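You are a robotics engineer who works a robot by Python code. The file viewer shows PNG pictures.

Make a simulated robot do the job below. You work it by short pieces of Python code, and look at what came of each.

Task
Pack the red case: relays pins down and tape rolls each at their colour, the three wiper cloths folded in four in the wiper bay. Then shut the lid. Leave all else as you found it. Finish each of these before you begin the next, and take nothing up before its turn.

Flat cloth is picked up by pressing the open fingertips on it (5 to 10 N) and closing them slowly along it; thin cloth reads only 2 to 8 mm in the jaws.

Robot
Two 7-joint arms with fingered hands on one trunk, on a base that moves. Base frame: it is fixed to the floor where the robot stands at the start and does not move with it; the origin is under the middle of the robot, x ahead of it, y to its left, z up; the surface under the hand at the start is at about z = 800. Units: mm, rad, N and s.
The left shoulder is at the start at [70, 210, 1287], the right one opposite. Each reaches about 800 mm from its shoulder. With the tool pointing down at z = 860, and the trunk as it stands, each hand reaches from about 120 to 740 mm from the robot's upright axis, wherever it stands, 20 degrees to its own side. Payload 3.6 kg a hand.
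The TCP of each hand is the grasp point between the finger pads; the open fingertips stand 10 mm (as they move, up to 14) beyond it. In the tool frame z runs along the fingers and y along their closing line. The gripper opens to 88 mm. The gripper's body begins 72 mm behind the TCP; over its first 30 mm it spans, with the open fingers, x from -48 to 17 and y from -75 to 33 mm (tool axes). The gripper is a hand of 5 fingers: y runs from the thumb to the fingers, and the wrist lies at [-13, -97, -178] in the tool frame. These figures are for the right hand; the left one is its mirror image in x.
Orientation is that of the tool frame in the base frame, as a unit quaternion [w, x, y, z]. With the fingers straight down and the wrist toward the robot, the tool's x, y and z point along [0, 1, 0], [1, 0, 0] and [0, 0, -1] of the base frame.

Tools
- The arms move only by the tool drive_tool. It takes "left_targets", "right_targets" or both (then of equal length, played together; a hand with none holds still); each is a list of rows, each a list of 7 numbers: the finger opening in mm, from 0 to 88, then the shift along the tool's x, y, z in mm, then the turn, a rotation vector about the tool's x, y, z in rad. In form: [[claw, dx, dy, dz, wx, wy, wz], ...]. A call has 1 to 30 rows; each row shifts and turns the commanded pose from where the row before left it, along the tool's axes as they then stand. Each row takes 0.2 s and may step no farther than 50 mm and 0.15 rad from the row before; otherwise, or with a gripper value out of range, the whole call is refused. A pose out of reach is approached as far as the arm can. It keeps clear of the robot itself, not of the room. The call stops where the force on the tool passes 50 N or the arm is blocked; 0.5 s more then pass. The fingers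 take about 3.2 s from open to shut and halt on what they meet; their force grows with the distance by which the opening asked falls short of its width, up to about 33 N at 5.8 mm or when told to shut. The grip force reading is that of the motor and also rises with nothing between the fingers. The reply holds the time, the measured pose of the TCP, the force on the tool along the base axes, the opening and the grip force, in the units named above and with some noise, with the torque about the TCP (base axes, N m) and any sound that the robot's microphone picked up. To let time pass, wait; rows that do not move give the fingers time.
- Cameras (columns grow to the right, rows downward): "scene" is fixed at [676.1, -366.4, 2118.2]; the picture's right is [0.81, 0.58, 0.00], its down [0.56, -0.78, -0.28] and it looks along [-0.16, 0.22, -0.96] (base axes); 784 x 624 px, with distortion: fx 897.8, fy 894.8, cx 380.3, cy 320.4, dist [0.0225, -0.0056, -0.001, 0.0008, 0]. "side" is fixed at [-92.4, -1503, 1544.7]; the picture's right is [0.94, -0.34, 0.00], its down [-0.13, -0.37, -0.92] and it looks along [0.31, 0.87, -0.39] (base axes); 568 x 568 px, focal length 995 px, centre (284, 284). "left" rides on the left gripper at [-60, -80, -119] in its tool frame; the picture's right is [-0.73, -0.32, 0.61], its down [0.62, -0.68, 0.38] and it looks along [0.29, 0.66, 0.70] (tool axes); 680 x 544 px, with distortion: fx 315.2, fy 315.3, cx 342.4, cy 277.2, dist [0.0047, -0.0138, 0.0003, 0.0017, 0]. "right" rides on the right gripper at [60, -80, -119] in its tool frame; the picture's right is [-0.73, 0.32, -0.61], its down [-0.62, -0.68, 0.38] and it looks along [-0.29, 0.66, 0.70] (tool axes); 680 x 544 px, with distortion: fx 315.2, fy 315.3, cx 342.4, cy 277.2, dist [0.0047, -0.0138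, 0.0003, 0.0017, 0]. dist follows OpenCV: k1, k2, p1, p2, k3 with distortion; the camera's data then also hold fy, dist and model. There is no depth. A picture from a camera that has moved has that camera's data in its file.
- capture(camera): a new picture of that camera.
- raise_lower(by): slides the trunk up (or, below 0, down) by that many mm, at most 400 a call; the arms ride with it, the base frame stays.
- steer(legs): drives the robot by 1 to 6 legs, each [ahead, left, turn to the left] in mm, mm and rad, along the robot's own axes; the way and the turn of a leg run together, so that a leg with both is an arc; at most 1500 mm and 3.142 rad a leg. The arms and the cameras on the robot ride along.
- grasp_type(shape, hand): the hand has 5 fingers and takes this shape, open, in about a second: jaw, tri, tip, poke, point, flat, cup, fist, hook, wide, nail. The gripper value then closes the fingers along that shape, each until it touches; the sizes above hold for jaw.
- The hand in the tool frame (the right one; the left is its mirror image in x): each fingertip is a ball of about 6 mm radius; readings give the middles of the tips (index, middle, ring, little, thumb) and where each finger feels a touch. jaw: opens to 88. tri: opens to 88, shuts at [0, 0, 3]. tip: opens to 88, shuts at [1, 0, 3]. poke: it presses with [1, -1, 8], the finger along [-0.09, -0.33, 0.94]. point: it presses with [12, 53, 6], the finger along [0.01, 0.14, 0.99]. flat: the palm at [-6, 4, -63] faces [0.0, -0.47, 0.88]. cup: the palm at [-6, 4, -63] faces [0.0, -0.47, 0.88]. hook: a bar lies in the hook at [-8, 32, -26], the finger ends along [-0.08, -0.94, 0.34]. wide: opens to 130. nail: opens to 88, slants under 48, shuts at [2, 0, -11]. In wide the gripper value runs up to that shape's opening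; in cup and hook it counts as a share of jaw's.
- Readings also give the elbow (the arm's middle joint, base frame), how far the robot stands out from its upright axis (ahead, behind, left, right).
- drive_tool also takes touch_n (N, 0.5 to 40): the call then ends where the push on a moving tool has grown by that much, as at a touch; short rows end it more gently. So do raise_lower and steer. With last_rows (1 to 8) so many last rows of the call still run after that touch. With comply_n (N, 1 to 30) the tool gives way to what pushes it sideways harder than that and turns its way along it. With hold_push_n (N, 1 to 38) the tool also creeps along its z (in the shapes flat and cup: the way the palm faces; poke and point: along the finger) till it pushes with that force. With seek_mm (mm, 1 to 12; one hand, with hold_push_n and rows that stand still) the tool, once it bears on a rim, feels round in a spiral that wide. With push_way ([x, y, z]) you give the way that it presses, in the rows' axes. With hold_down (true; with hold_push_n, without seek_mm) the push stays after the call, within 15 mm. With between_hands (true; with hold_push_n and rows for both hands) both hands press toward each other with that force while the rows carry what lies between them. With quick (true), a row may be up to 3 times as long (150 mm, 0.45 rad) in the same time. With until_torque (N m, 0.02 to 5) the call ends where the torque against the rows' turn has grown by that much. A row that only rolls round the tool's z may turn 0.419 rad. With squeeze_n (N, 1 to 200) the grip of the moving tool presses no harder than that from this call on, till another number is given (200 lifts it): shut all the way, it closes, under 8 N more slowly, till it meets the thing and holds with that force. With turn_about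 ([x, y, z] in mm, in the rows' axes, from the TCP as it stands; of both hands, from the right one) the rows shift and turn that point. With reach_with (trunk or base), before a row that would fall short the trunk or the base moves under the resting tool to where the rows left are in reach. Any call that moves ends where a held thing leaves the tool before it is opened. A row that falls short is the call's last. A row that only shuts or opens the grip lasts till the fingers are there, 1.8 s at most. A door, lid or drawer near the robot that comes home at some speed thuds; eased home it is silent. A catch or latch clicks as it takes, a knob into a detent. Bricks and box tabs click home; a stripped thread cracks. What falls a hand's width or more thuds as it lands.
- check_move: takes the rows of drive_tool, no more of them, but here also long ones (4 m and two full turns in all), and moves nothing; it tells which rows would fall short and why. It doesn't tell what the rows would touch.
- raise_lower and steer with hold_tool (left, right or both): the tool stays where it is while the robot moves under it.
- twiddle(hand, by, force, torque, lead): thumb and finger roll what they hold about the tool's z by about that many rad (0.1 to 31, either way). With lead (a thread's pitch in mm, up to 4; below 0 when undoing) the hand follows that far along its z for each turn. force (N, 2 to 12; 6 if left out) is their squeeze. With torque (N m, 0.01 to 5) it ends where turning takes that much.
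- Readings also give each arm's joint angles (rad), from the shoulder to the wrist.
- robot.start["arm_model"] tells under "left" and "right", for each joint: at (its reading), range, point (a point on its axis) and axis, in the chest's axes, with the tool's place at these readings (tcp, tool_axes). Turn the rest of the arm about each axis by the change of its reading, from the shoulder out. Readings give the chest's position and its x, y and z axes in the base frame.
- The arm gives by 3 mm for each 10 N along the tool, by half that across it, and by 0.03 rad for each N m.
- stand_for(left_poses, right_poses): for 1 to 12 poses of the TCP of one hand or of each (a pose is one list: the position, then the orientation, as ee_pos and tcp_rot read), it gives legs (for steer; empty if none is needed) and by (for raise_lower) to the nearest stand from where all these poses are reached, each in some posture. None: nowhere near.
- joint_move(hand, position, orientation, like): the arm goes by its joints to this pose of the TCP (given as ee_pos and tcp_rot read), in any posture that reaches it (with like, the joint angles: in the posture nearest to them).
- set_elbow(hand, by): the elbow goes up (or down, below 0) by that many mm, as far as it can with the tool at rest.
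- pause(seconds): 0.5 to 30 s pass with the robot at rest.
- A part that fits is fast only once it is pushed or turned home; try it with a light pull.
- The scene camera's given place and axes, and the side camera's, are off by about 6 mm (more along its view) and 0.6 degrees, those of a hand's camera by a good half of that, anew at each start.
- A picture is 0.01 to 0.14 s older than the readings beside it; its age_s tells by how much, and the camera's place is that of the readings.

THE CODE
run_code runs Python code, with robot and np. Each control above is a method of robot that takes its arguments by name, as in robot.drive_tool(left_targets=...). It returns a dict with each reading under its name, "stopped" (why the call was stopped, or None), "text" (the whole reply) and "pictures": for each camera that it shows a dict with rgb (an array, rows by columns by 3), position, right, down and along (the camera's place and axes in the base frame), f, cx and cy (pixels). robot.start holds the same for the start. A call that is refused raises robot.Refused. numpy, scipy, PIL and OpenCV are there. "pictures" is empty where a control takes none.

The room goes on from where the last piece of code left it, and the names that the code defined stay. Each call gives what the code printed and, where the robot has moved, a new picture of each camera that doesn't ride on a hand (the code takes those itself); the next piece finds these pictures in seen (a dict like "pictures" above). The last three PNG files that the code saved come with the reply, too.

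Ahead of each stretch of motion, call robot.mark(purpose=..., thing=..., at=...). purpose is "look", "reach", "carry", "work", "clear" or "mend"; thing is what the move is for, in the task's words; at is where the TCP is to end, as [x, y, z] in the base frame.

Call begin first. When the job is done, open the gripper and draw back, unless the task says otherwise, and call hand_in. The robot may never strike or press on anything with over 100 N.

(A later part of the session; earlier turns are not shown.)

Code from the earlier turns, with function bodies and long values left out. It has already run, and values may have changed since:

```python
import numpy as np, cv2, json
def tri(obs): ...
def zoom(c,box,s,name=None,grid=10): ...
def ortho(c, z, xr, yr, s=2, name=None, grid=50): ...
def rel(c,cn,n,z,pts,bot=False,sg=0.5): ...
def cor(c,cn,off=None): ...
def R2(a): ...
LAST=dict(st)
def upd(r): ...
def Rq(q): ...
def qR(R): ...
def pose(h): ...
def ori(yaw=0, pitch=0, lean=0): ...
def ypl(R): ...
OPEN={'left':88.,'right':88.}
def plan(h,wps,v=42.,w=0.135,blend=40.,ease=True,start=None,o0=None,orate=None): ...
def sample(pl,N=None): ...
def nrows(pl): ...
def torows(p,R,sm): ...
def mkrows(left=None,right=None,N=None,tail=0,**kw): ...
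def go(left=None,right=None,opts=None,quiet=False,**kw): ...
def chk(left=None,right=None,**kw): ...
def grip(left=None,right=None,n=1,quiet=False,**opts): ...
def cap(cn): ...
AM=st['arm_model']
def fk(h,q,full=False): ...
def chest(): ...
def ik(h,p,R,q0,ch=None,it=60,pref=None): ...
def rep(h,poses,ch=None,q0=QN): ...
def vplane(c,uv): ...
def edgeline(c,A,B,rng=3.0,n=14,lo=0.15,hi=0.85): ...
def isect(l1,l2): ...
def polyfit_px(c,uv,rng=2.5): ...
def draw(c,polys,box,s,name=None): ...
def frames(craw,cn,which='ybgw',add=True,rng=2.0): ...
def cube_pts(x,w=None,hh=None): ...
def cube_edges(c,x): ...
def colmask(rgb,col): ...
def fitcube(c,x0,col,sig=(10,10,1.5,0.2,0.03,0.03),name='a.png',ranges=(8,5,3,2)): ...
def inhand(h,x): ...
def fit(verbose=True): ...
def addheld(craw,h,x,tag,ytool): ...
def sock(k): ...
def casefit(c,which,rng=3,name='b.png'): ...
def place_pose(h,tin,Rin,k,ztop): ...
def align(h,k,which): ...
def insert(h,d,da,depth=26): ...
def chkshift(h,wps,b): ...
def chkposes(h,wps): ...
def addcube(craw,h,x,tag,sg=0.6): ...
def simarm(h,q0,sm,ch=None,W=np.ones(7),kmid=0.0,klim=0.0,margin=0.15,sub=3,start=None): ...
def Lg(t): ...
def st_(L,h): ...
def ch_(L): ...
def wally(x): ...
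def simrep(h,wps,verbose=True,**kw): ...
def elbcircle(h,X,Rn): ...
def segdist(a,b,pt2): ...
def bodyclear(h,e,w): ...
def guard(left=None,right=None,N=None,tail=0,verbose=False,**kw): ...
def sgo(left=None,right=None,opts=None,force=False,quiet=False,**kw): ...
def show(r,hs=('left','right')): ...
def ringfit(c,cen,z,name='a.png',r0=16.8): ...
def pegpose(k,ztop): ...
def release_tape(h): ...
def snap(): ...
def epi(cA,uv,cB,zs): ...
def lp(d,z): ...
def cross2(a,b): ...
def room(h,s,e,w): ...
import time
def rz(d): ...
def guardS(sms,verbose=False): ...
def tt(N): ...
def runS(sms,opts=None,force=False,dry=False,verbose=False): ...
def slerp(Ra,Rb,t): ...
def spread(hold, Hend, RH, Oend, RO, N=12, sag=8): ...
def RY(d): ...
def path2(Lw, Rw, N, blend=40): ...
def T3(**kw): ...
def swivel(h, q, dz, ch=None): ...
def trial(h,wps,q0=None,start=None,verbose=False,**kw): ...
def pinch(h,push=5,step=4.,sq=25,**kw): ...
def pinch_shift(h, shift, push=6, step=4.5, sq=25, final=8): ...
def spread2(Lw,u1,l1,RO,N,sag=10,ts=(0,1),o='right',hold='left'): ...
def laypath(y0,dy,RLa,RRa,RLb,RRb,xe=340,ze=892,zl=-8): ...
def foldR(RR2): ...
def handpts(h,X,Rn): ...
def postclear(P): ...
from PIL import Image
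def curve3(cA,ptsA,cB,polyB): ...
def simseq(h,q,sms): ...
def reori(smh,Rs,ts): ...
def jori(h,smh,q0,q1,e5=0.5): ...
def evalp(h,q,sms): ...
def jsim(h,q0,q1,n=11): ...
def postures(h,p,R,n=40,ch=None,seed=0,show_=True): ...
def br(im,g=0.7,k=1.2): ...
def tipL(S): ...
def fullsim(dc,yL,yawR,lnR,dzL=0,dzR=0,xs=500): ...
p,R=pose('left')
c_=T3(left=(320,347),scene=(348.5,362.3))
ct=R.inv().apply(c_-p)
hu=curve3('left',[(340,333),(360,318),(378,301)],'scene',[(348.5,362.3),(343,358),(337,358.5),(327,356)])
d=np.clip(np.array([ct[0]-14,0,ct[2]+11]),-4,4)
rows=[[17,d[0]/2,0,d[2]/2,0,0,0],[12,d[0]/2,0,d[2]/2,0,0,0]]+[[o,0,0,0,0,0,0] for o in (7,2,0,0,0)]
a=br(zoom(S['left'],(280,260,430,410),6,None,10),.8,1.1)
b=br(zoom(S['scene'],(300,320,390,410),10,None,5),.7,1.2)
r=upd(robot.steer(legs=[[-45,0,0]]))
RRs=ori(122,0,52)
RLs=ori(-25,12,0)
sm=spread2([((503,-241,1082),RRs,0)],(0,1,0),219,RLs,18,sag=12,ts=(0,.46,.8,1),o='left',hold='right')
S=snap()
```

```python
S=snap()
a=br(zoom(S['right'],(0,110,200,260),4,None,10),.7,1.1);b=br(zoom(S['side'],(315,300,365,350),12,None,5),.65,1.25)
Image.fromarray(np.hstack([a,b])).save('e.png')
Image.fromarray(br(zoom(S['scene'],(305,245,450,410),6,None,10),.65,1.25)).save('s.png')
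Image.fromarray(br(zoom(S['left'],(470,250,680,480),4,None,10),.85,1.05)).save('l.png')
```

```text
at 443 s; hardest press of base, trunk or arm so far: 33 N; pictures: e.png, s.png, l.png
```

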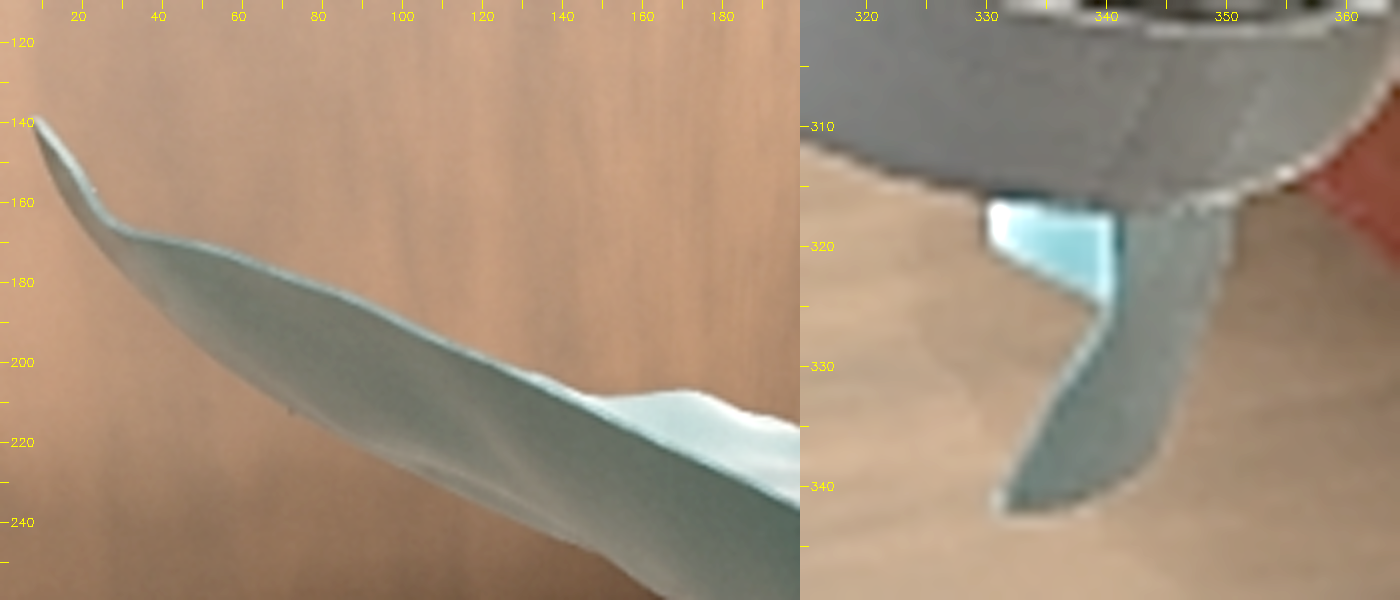

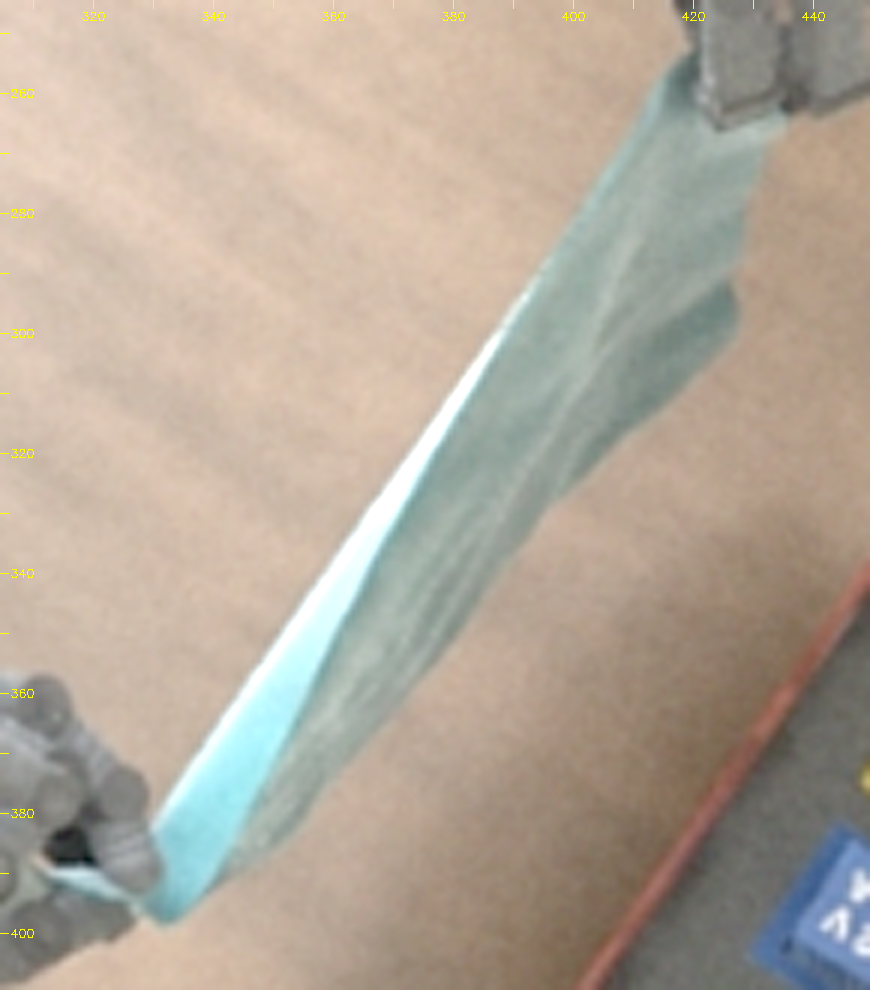

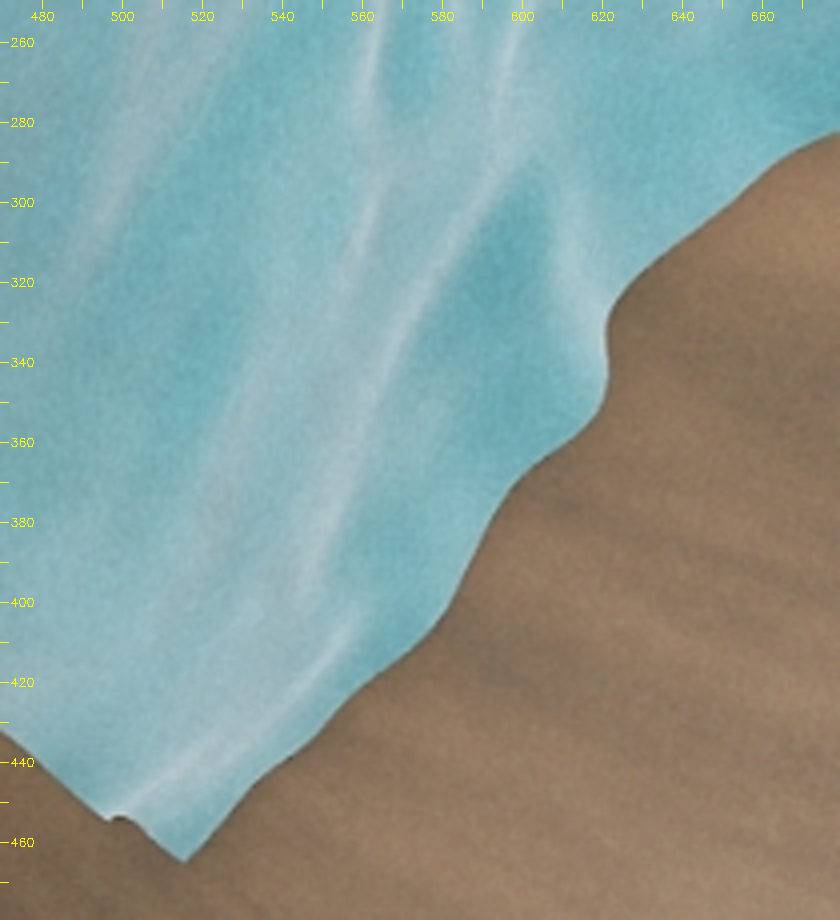

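```python
BR=T3(right=(9,139),side=(331,342));BL=T3(left=(515,465),scene=(427.5,299));T3(right=(29,165),side=(340.5,325))
yL,yR=-22,-241
RR1=ori(122,0,52)
Lw=[((514,yL,1040),ori(-26,10),0),((460,yL,1022),ori(-28,7),0),((392,yL,958),ori(-31,3),0),((335,yL,890),ori(-33),0)]
Rw=[((514,yR,1030),RR1,0),((460,yR,1014),RR1,0),((392,yR,950),RR1,0),((335,yR,886),RR1,0)]
sm=path2(Lw,Rw,17,blend=18);runS(sm,dry=True,verbose=True)
```

```text
[ 441.2 -231.4  855.9] [[np.float64(-0.2), np.float64(0.3)], [np.float64(-0.1), np.float64(-0.0)]]
[503.7  -3.  841.7] [[np.float64(-1.4), np.float64(0.7)], [np.float64(-0.8), np.float64(0.5)]]
[ 452.4 -240.4  887.3] [[np.float64(-0.4), np.float64(0.5)], [np.float64(-0.2), np.float64(-0.1)]]
left: 17 rows, joint margin 0.19 (j4, row 12), room 24, worst swing 19, body 147, err 0, end q [ 0.07  1.24 -0.85  2.3   0.39 -0.73  0.66] elbow [  98.  263. 1169.] OK
    [ 504.  -22. 1075.] [-25.  12.  -0.] [ 0.63  1.09 -0.67  2.16  0.89 -1.02  0.48] [ 182.  243. 1173.]
    [ 508.  -22. 1060.] [-26.  11.  -0.] [ 0.62  1.07 -0.69  2.13  0.88 -1.    0.46] [ 184.  239. 1167.]
    [ 510.  -22. 1046.] [-26.  10.  -0.] [ 0.61  1.06 -0.71  2.1   0.87 -0.98  0.44] [ 184.  237. 1163.]
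    [ 497.  -22. 1034.] [-27.   9.  -0.] [ 0.58  1.08 -0.72  2.12  0.86 -0.97  0.44] [ 177.  240. 1163.]
    [ 480.  -22. 1029.] [-27.   8.  -0.] [ 0.54  1.12 -0.72  2.17  0.85 -0.96  0.47] [ 167.  246. 1168.]
    [ 463.  -22. 1021.] [-28.   7.  -0.] [ 0.5   1.15 -0.72  2.22  0.84 -0.95  0.49] [ 158.  252. 1173.]
    [ 448.  -22. 1011.] [-29.   6.  -0.] [ 0.46  1.18 -0.73  2.25  0.81 -0.93  0.51] [ 150.  255. 1176.]
    [435. -22. 998.] [-29.   6.  -0.] [ 0.41  1.2  -0.74  2.27  0.78 -0.9   0.52] [ 142.  258. 1177.]
    [421. -22. 986.] [-30.   5.  -0.] [ 0.37  1.22 -0.75  2.29  0.74 -0.88  0.54] [ 135.  260. 1179.]
    [408. -22. 973.] [-30.   4.  -0.] [ 0.33  1.24 -0.76  2.31  0.7  -0.86  0.56] [ 129.  262. 1180.]
    [395. -22. 960.] [-31.   3.  -0.] [ 0.28  1.25 -0.78  2.32  0.66 -0.83  0.57] [ 123.  264. 1181.]
    [382. -22. 946.] [-31.   2.  -0.] [ 0.24  1.25 -0.79  2.32  0.61 -0.81  0.59] [ 118.  264. 1180.]
    [370. -22. 932.] [-32.   2.  -0.] [ 0.2   1.26 -0.81  2.32  0.55 -0.79  0.61] [ 113.  265. 1178.]
    [359. -22. 918.] [-32.   1.  -0.] [ 0.15  1.25 -0.82  2.32  0.5  -0.77  0.63] [ 108.  264. 1176.]
    [347. -22. 904.] [-33.   1.  -0.] [ 0.11  1.25 -0.84  2.31  0.44 -0.75  0.64] [ 103.  264. 1173.]
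    [339. -22. 894.] [-33.   0.  -0.] [ 0.08  1.24 -0.85  2.3   0.4  -0.73  0.65] [ 100.  263. 1170.]
    [335. -22. 890.] [-33.  -0.  -0.] [ 0.07  1.24 -0.85  2.3   0.39 -0.73  0.66] [  98.  263. 1169.]
right: 17 rows, joint margin 0.40 (j4, row 12), room 26, worst swing 15, body 121, err 0, end q [ 0.41  0.84 -1.3   2.08  0.88 -0.34 -1.43] elbow [ 162. -652. 1084.] OK
    [ 504. -240. 1073.] [122.  -0.  52.] [ 0.99  0.75 -1.15  1.92  1.54 -0.7  -1.55] [ 276. -631. 1164.]
    [ 508. -241. 1055.] [122.  -0.  52.] [ 0.96  0.74 -1.16  1.88  1.55 -0.68 -1.61] [ 274. -628. 1156.]
    [ 510. -241. 1037.] [122.  -0.  52.] [ 0.93  0.73 -1.17  1.85  1.57 -0.66 -1.66] [ 271. -625. 1149.]
    [ 497. -241. 1025.] [122.  -0.  52.] [ 0.9   0.74 -1.19  1.88  1.53 -0.63 -1.64] [ 264. -630. 1144.]
    [ 480. -241. 1020.] [122.  -0.  52.] [ 0.87  0.77 -1.2   1.95  1.47 -0.6  -1.59] [ 256. -636. 1142.]
    [ 463. -241. 1013.] [122.  -0.  52.] [ 0.85  0.8  -1.22  2.    1.4  -0.58 -1.54] [ 248. -642. 1140.]
    [ 448. -241. 1003.] [122.  -0.  52.] [ 0.81  0.81 -1.23  2.04  1.34 -0.55 -1.51] [ 240. -646. 1135.]
    [ 435. -241.  990.] [122.  -0.  52.] [ 0.77  0.82 -1.24  2.06  1.29 -0.53 -1.49] [ 232. -648. 1130.]
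    [ 421. -241.  978.] [122.  -0.  52.] [ 0.73  0.83 -1.26  2.08  1.23 -0.5  -1.47] [ 223. -651. 1124.]
    [ 408. -241.  965.] [122.  -0.  52.] [ 0.68  0.84 -1.27  2.1   1.17 -0.48 -1.45] [ 215. -652. 1118.]
    [ 395. -241.  952.] [122.  -0.  52.] [ 0.64  0.85 -1.27  2.11  1.11 -0.46 -1.44] [ 206. -653. 1112.]
    [ 382. -241.  939.] [122.  -0.  52.] [ 0.59  0.85 -1.28  2.11  1.06 -0.43 -1.43] [ 197. -654. 1106.]
    [ 370. -241.  926.] [122.  -0.  52.] [ 0.54  0.85 -1.29  2.11  1.01 -0.41 -1.43] [ 188. -654. 1101.]
    [ 359. -241.  913.] [122.  -0.  52.] [ 0.5   0.85 -1.29  2.1   0.96 -0.39 -1.43] [ 180. -654. 1095.]
    [ 347. -241.  899.] [122.  -0.  52.] [ 0.45  0.85 -1.3   2.09  0.92 -0.36 -1.43] [ 171. -653. 1089.]
    [ 339. -241.  890.] [122.  -0.  52.] [ 0.42  0.85 -1.3   2.09  0.89 -0.35 -1.43] [ 165. -652. 1085.]
    [ 335. -241.  886.] [122.  -0.  52.] [ 0.41  0.84 -1.3   2.08  0.88 -0.34 -1.43] [ 162. -652. 1084.]
   left_targets max step 18.4 0.024
   right_targets max step 18.4 0.001
at 443 s; hardest press of base, trunk or arm so far: 33 N; pictures: scene, side
```

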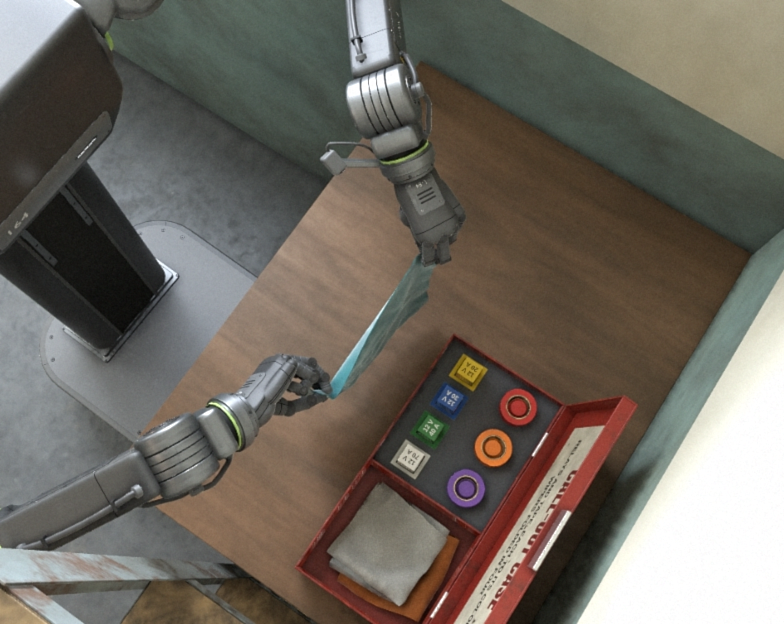

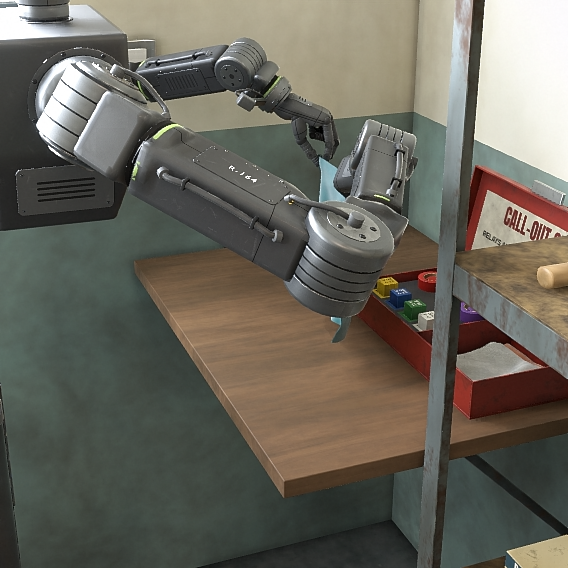

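```python
def seqR(Ra,Rb,Rc,x0=505,yR=-241,dz=0,verbose=False):
    q=np.array(LAST['right_joint angles'])
    if dz: q=swivel('right',q,dz)[0]
    s_=pose('right');sms=[]
    for w in([((x0,yR,1075),Ra,0)],[((x0+4,yR,1032),Ra,0),((460,yR,1014),slerp(Ra,Rb,.2),0),((392,yR,950),slerp(Ra,Rb,.6),0),((335,yR,886),Rb,0)],[((386,yR,882),slerp(Rb,Rc,.35),0),((436,yR,860),slerp(Rb,Rc,.75),0),((466,yR,822),Rc,0)]):
        sm_=sample(plan('right',w,start=s_),8);sms+=sm_;s_=sm_[-1][:2]
    simseq('right',q,sms)
    if verbose:
        c,A_=chest();s=c+A_@np.array(AM['right']['point'][1])
        for a,b in zip(sms,simarm('right',q,sms)): print(a[0].round(0),ypl(a[1]).round(0),b[0].round(2),b[1].round(0),round(room('right',s,b[1],b[2])))
for a in[(122,0,75),(132,0,75),(140,0,72),(150,0,65),(135,-10,75),(145,0,80)]:
    for x0,yR in((500,-241),(485,-225)):
        print(a,x0,yR);seqR(ori(*a),ori(135,0,58),ori(128,0,48),x0,yR)
```

```text
(122, 0, 75) 500 -241
   right margin 0.49 j4 row 13 room 31 body 91 err 0 end q [ 0.59  0.54 -1.2   1.39  1.84 -0.62 -2.41] elbow [ 229. -576. 1063.]
(122, 0, 75) 485 -225
   right margin 0.48 j4 row 8 room 32 body 89 err 0 end q [ 0.63  0.51 -1.26  1.38  1.85 -0.58 -2.38] elbow [ 238. -568. 1065.]
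(132, 0, 75) 500 -241
   right margin 0.46 j7 row 10 room 21 body 90 err 0 end q [ 0.56  0.53 -1.15  1.39  1.8  -0.64 -2.4 ] elbow [ 225. -574. 1058.]
(132, 0, 75) 485 -225
   right margin 0.52 j7 row 10 room 30 body 86 err 0 end q [ 0.58  0.5  -1.18  1.38  1.78 -0.62 -2.36] elbow [ 230. -565. 1057.]
(140, 0, 72) 500 -241
   right margin 0.42 j7 row 10 room 0 body 90 err 0 end q [ 0.56  0.53 -1.15  1.39  1.8  -0.65 -2.39] elbow [ 224. -574. 1058.]
(140, 0, 72) 485 -225
   right margin 0.47 j7 row 10 room 19 body 86 err 0 end q [ 0.57  0.5  -1.17  1.38  1.77 -0.63 -2.36] elbow [ 229. -564. 1056.]
(150, 0, 65) 500 -241
   right margin 0.32 j6 row 9 room -15 body 90 err 0 end q [ 0.56  0.53 -1.15  1.39  1.8  -0.65 -2.39] elbow [ 224. -574. 1058.]
(150, 0, 65) 485 -225
   right margin 0.38 j6 row 9 room 1 body 86 err 0 end q [ 0.57  0.5  -1.17  1.38  1.77 -0.63 -2.36] elbow [ 229. -564. 1056.]
(135, -10, 75) 500 -241
   right margin 0.47 j7 row 10 room 20 body 91 err 0 end q [ 0.58  0.54 -1.18  1.39  1.82 -0.63 -2.4 ] elbow [ 227. -575. 1061.]
(135, -10, 75) 485 -225
   right margin 0.52 j4 row 13 room 30 body 87 err 0 end q [ 0.59  0.5  -1.21  1.38  1.8  -0.61 -2.37] elbow [ 233. -566. 1060.]
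(145, 0, 80) 500 -241
   right margin 0.18 j7 row 10 room -8 body 89 err 0 end q [ 0.55  0.53 -1.13  1.39  1.78 -0.66 -2.39] elbow [ 222. -573. 1056.]
(145, 0, 80) 485 -225
   right margin 0.21 j7 row 10 room 10 body 85 err 0 end q [ 0.56  0.49 -1.15  1.38  1.75 -0.64 -2.36] elbow [ 227. -563. 1054.]
at 443 s; hardest press of base, trunk or arm so far: 33 N; pictures: none, as the robot has not moved
```

```python
yL,yR=-16,-233
RR1=ori(133,0,75)
Lw=[((494,yL,1058),ori(-25,11),0)];Rw=[((494,yR,1054),RR1,0)]
robot.mark(purpose='work',thing='teal wiper cloth (lay flat for the first fold)',at=[335,yL,890])
runS(path2(Lw,Rw,7))
time.sleep(2);S=snap()
Image.fromarray(br(S['left']['rgb'],.85,1.05)).resize((1020,816)).save('l.png');Image.fromarray(br(S['right']['rgb'],.75,1.1)).resize((1020,816)).save('r.png')
Image.fromarray(br(zoom(S['side'],(280,280,400,380),8,None,10),.65,1.25)).save('d.png')
```

```text
left: 7 rows, joint margin 0.33 (j4, row 2), room 42, worst swing 29, body 153, err 0, end q [ 0.58  1.13 -0.68  2.18  0.87 -0.98  0.5 ] elbow [ 171.  248. 1175.] OK
right: 7 rows, joint margin 0.50 (j7, row 7), room 27, worst swing 13, body 115, err 0, end q [ 0.64  0.71 -0.93  1.84  1.98 -0.63 -2.5 ] elbow [ 229. -624. 1100.] OK
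   left_targets max step 4.8 0.004
   right_targets max step 5.5 0.08
left t 444.9 [ 494.1  -15.5 1058. ] [-25.    10.92   0.16] F [-0.1, -0.4, 1.1] open 2.2 grip 10.2 touch None
right t 444.9 [ 494.4 -233.8 1054.2] [ 1.3327e+02 -1.2000e-01  7.5100e+01] F [3.5, -0.3, 0.1] open 4.2 grip 9.8 touch None
   elbows [168.0, 249.0, 1177.0] [227.0, -626.0, 1099.0]
at 445 s; hardest press of base, trunk or arm so far: 33 N; pictures: scene, side, l.png, r.png, d.png
```

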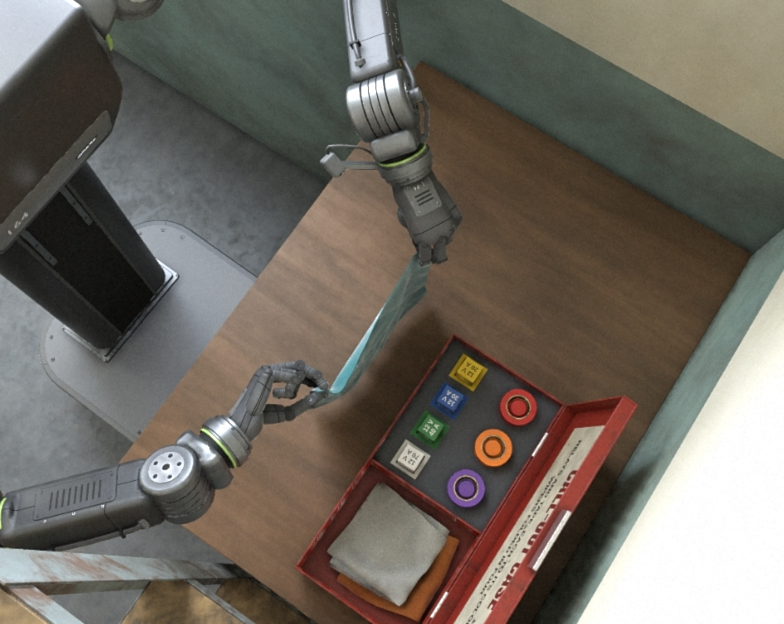

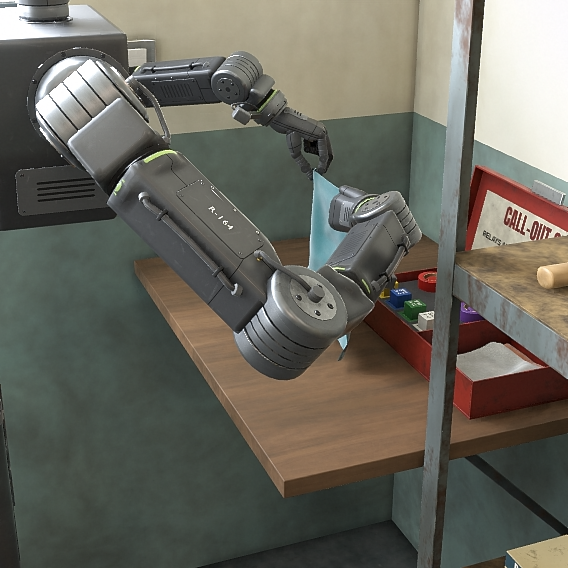

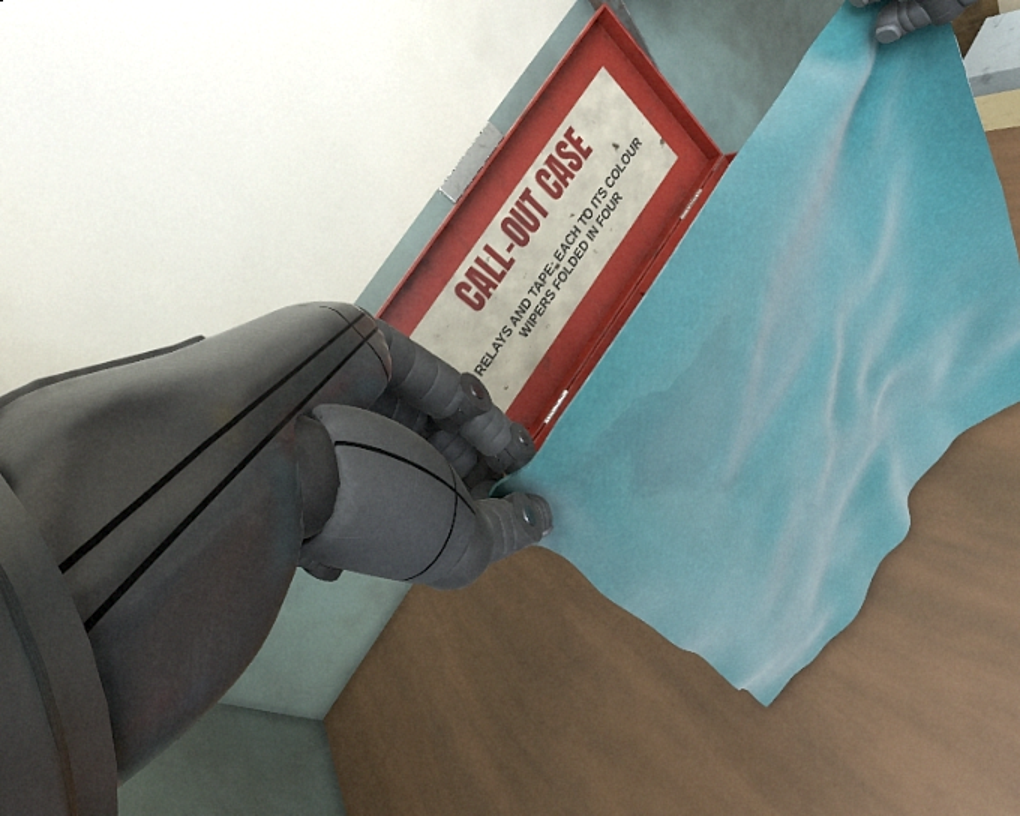

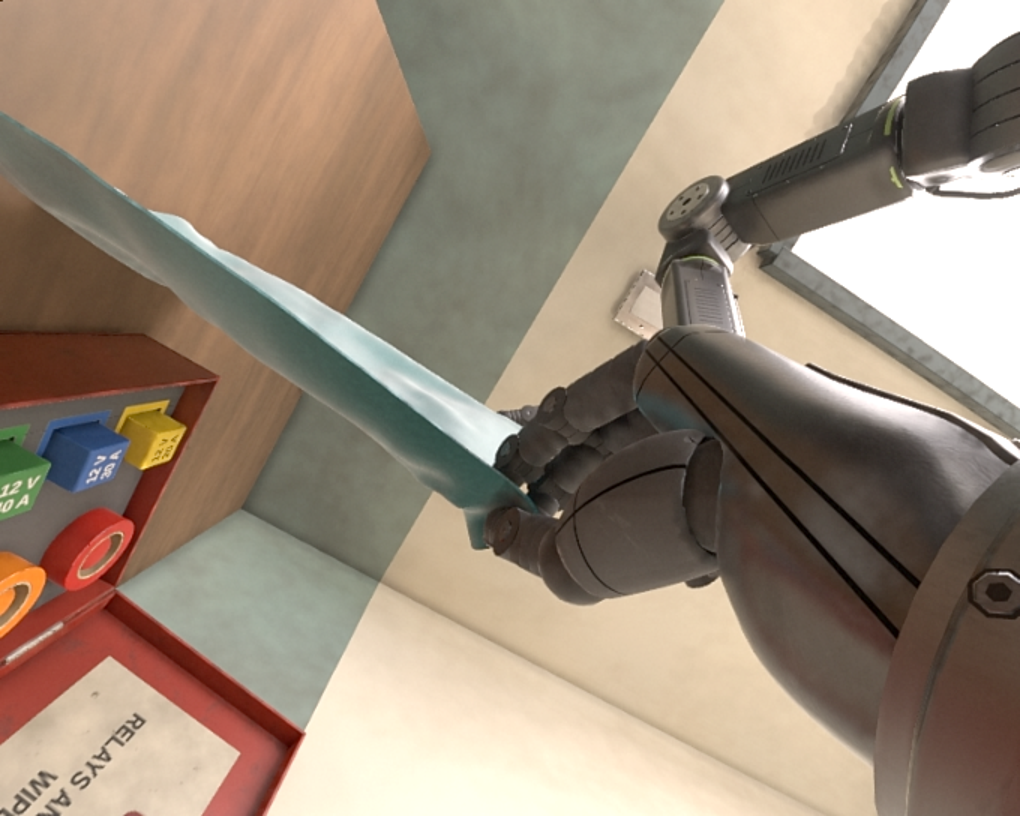

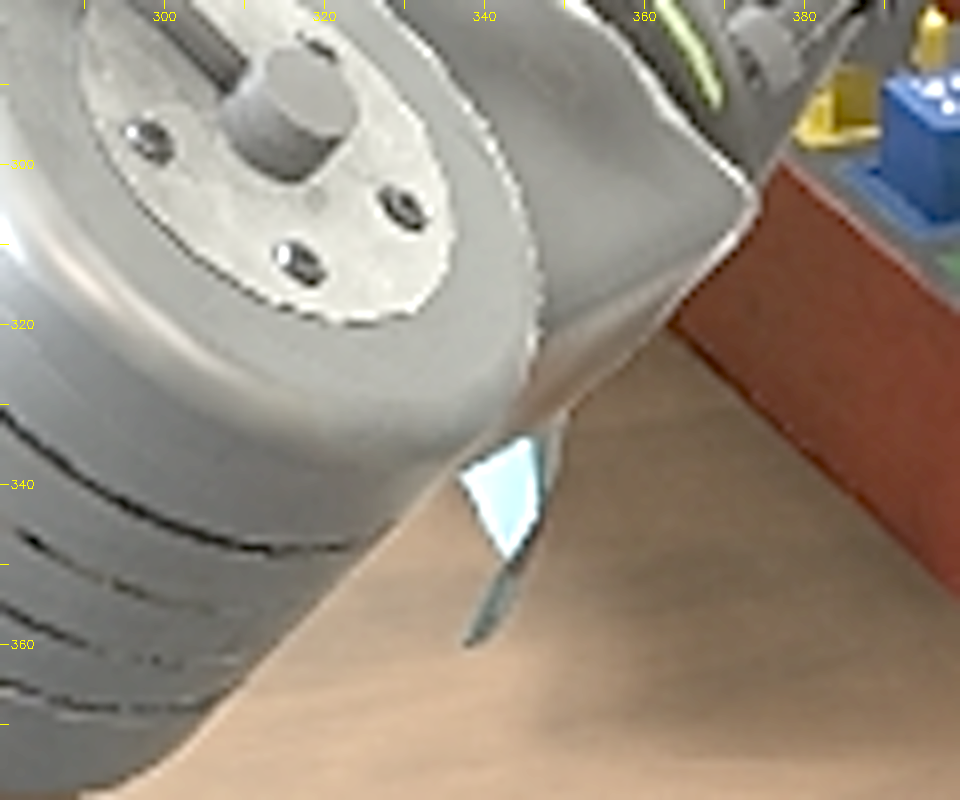

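```python
RR2=ori(135,0,60)
Lw=[((472,-18,1037),ori(-26,10),0),((425,-20,1022),ori(-28,7),0),((368,-22,958),ori(-31,3),0),((318,-22,888),ori(-33),0)]
Rw=[((498,-234,1027),RR1,0),((440,-238,1014),RR1,0),((372,-240,952),slerp(RR1,RR2,.5),0),((318,-241,886),RR2,0)]
sm=path2(Lw,Rw,17,blend=14);print([round(np.linalg.norm(a[0]-b[0])) for a,b in zip(sm['left'],sm['right'])])
runS(sm)
time.sleep(.8);S=snap()
Image.fromarray(br(S['left']['rgb'],.85,1.05)).resize((1020,816)).save('l.png');Image.fromarray(br(S['right']['rgb'],.75,1.1)).resize((1020,816)).save('r.png')
Image.fromarray(br(ortho(S['scene'],803,(260,580),(-320,60),2.5),.7,1.15)).save('s.png')
```

```text
[218, 218, 218, 218, 218, 219, 218, 218, 218, 218, 218, 218, 218, 219, 219, 219, 219]
left: 17 rows, joint margin 0.12 (j4, row 11), room 18, worst swing 15, body 136, err 0, end q [ 0.02  1.27 -0.85  2.34  0.31 -0.72  0.72] elbow [  91.  266. 1175.] OK
right: 17 rows, joint margin 0.41 (j7, row 3), room 26, worst swing 11, body 111, err 0, end q [ 0.3   0.85 -1.18  2.    1.68 -0.41 -2.45] elbow [ 143. -654. 1078.] OK
   left_targets max step 17.1 0.019
   right_targets max step 17.1 0.026
left t 448.8 [318.7 -22.2 887.4] [-3.287e+01  1.000e-02 -2.600e-01] F [0.0, -0.8, 1.0] open 2.2 grip 9.7 touch None
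right t 448.8 [ 317.5 -240.2  886.3] [134.67   0.32  59.91] F [3.4, 0.0, 0.3] open 4.2 grip 10.1 touch None
   elbows [90.0, 265.0, 1175.0] [145.0, -656.0, 1080.0]
at 449 s; hardest press of base, trunk or arm so far: 33 N; pictures: scene, side, l.png, r.png, s.png
```

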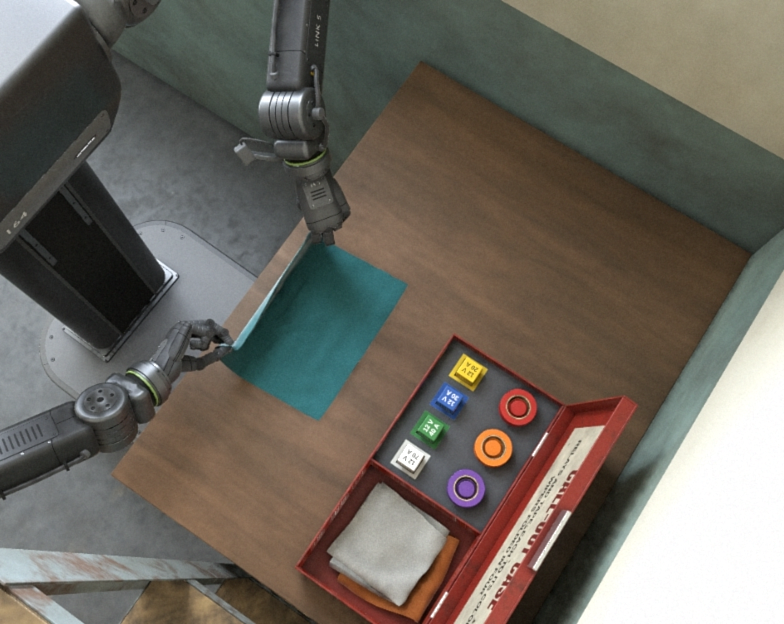

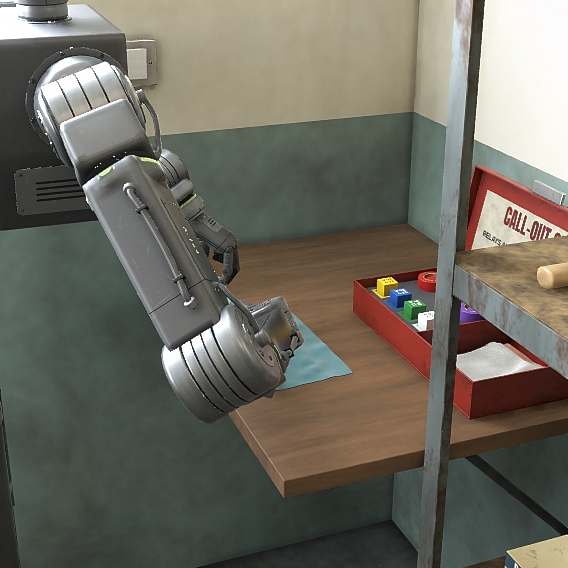

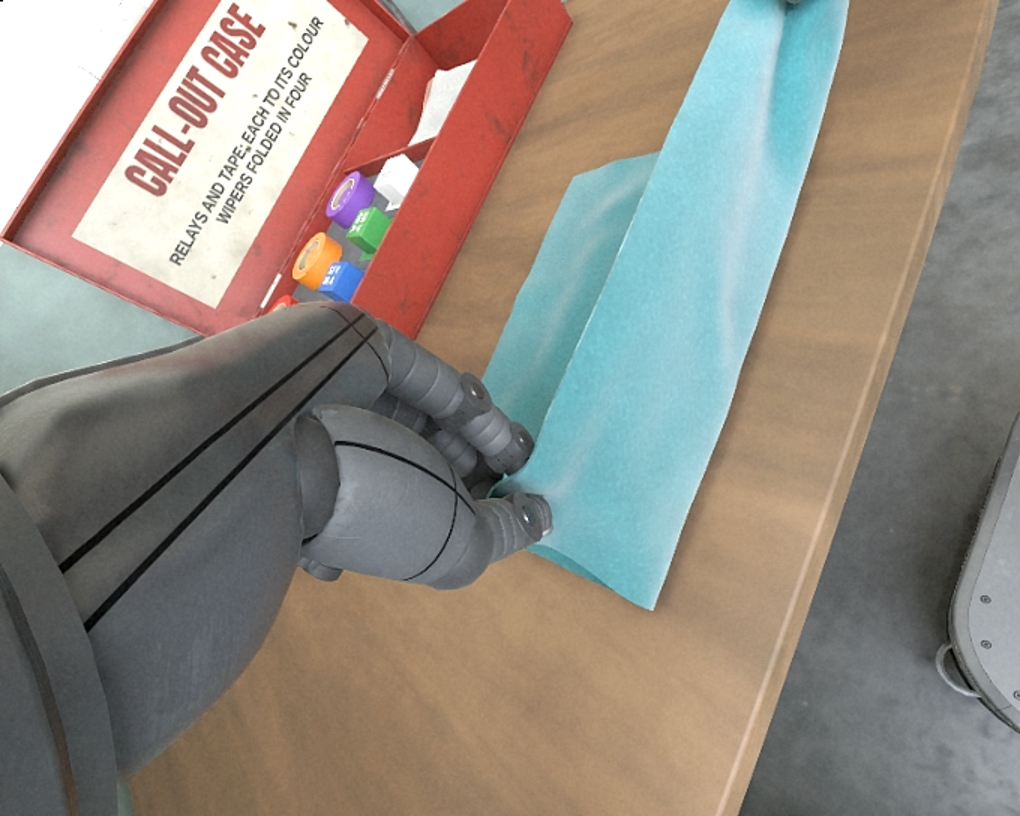

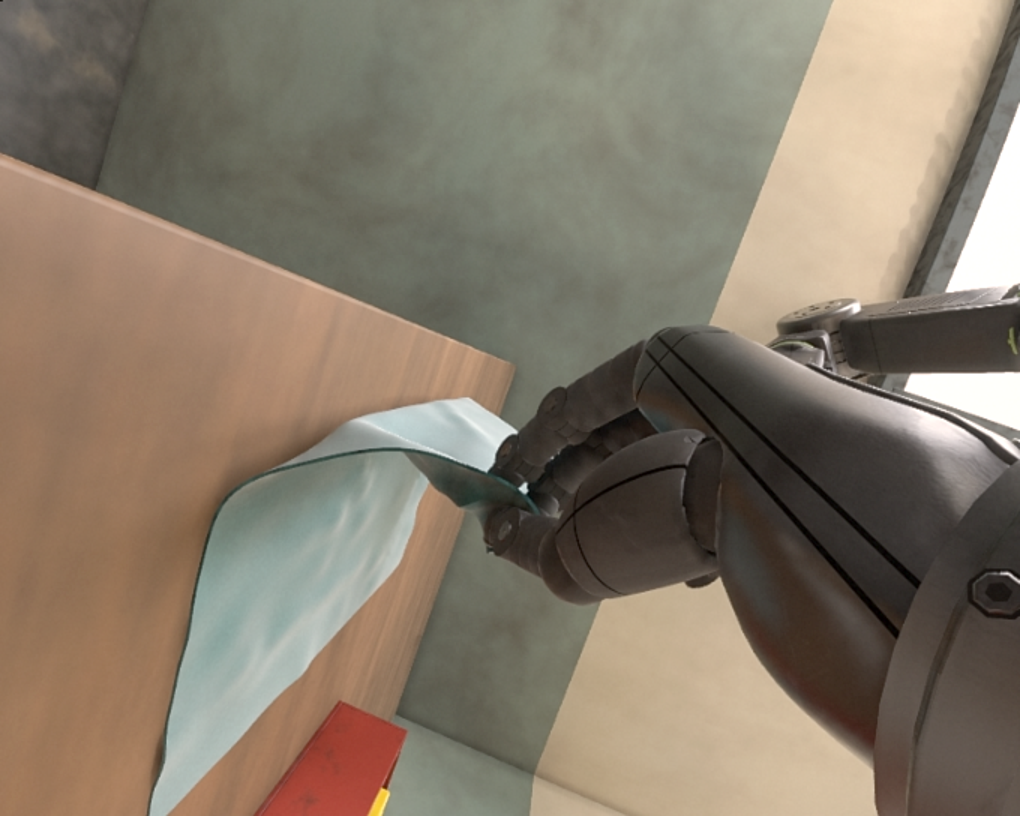

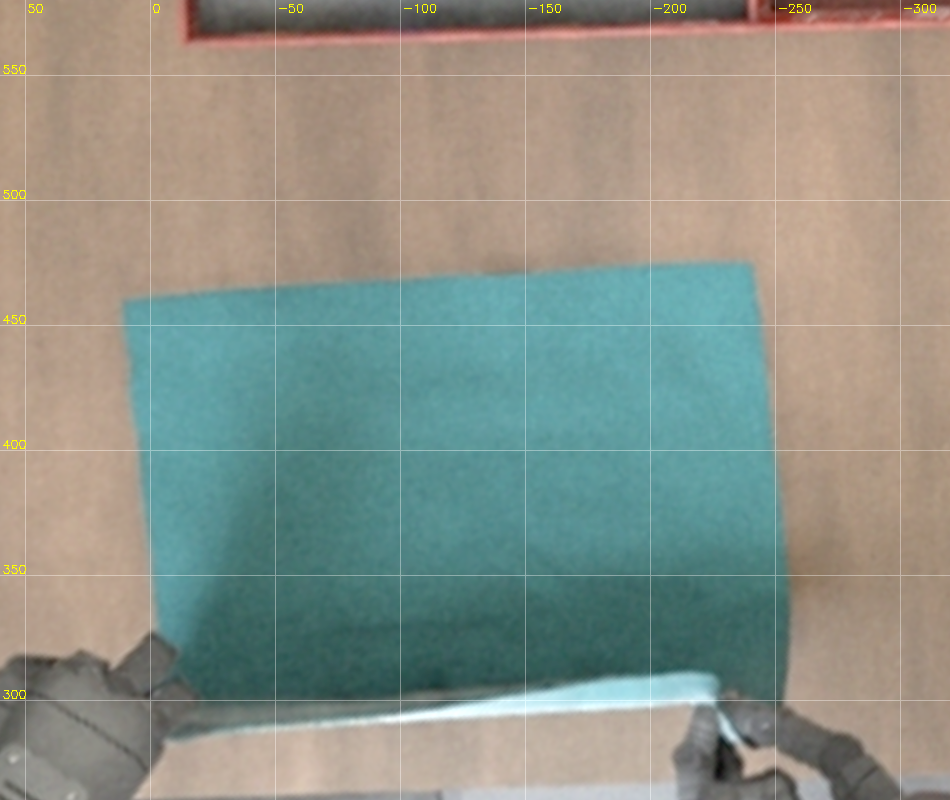

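```python
RLe,RRe=ori(-18,-14,0),ori(130,10,46)
RLb,RRb=pose('left')[1],pose('right')[1]
Lw=[((358,-15,884),slerp(RLb,RLe,.35),0),((410,-9,861),slerp(RLb,RLe,.75),0),((440,-5,821),RLe,0)]
Rw=[((368,-234,884),slerp(RRb,RRe,.35),0),((424,-228,861),slerp(RRb,RRe,.75),0),((456,-224,822),RRe,0)]
print(handpts('right',Rw[-1][0],RRe)[:,2].round(0))
robot.mark(purpose='work',thing='teal wiper cloth (first fold)',at=[440,-5,821])
sm=path2(Lw,Rw,11,blend=25);print([round(np.linalg.norm(a[0]-b[0])) for a,b in zip(sm['left'],sm['right'])])
runS(sm)
time.sleep(0.5);S=snap()
Image.fromarray(br(S['left']['rgb'],.85,1.05)).resize((1020,816)).save('l.png');Image.fromarray(br(S['right']['rgb'],.75,1.1)).resize((1020,816)).save('r.png')
Image.fromarray(br(ortho(S['scene'],806,(260,580),(-320,60),2.5),.7,1.15)).save('s.png')
```

```text
[847. 845. 911. 913. 865. 890. 936.]
[218, 219, 219, 219, 219, 219, 219, 219, 220, 220, 220]
left: 11 rows, joint margin 0.20 (j4, row 1), room 26, worst swing 21, body 128, err 0, end q [ 0.4   0.85 -0.91  1.75  0.65 -1.02  0.48] elbow [ 170.  194. 1092.] OK
right: 11 rows, joint margin 0.50 (j7, row 11), room 51, worst swing 33, body 81, err 0, end q [ 0.55  0.46 -1.11  1.26  1.99 -0.79 -2.51] elbow [ 227. -554. 1051.] OK
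   left_targets max step 16.7 0.042
   right_targets max step 16.8 0.035
left t 451.7 [439.5  -5.2 821.1] [-18.06 -14.04   0.18] F [-0.6, -0.1, -0.3] open 2.2 grip 9.5 touch None
right t 451.7 [ 455.8 -223.1  822.3] [130.13   9.9   45.95] F [2.2, 0.1, 0.4] open 4.2 grip 10.1 touch None
   elbows [170.0, 196.0, 1095.0] [226.0, -557.0, 1050.0]
at 452 s; hardest press of base, trunk or arm so far: 33 N; pictures: scene, side, l.png, r.png, s.png
```

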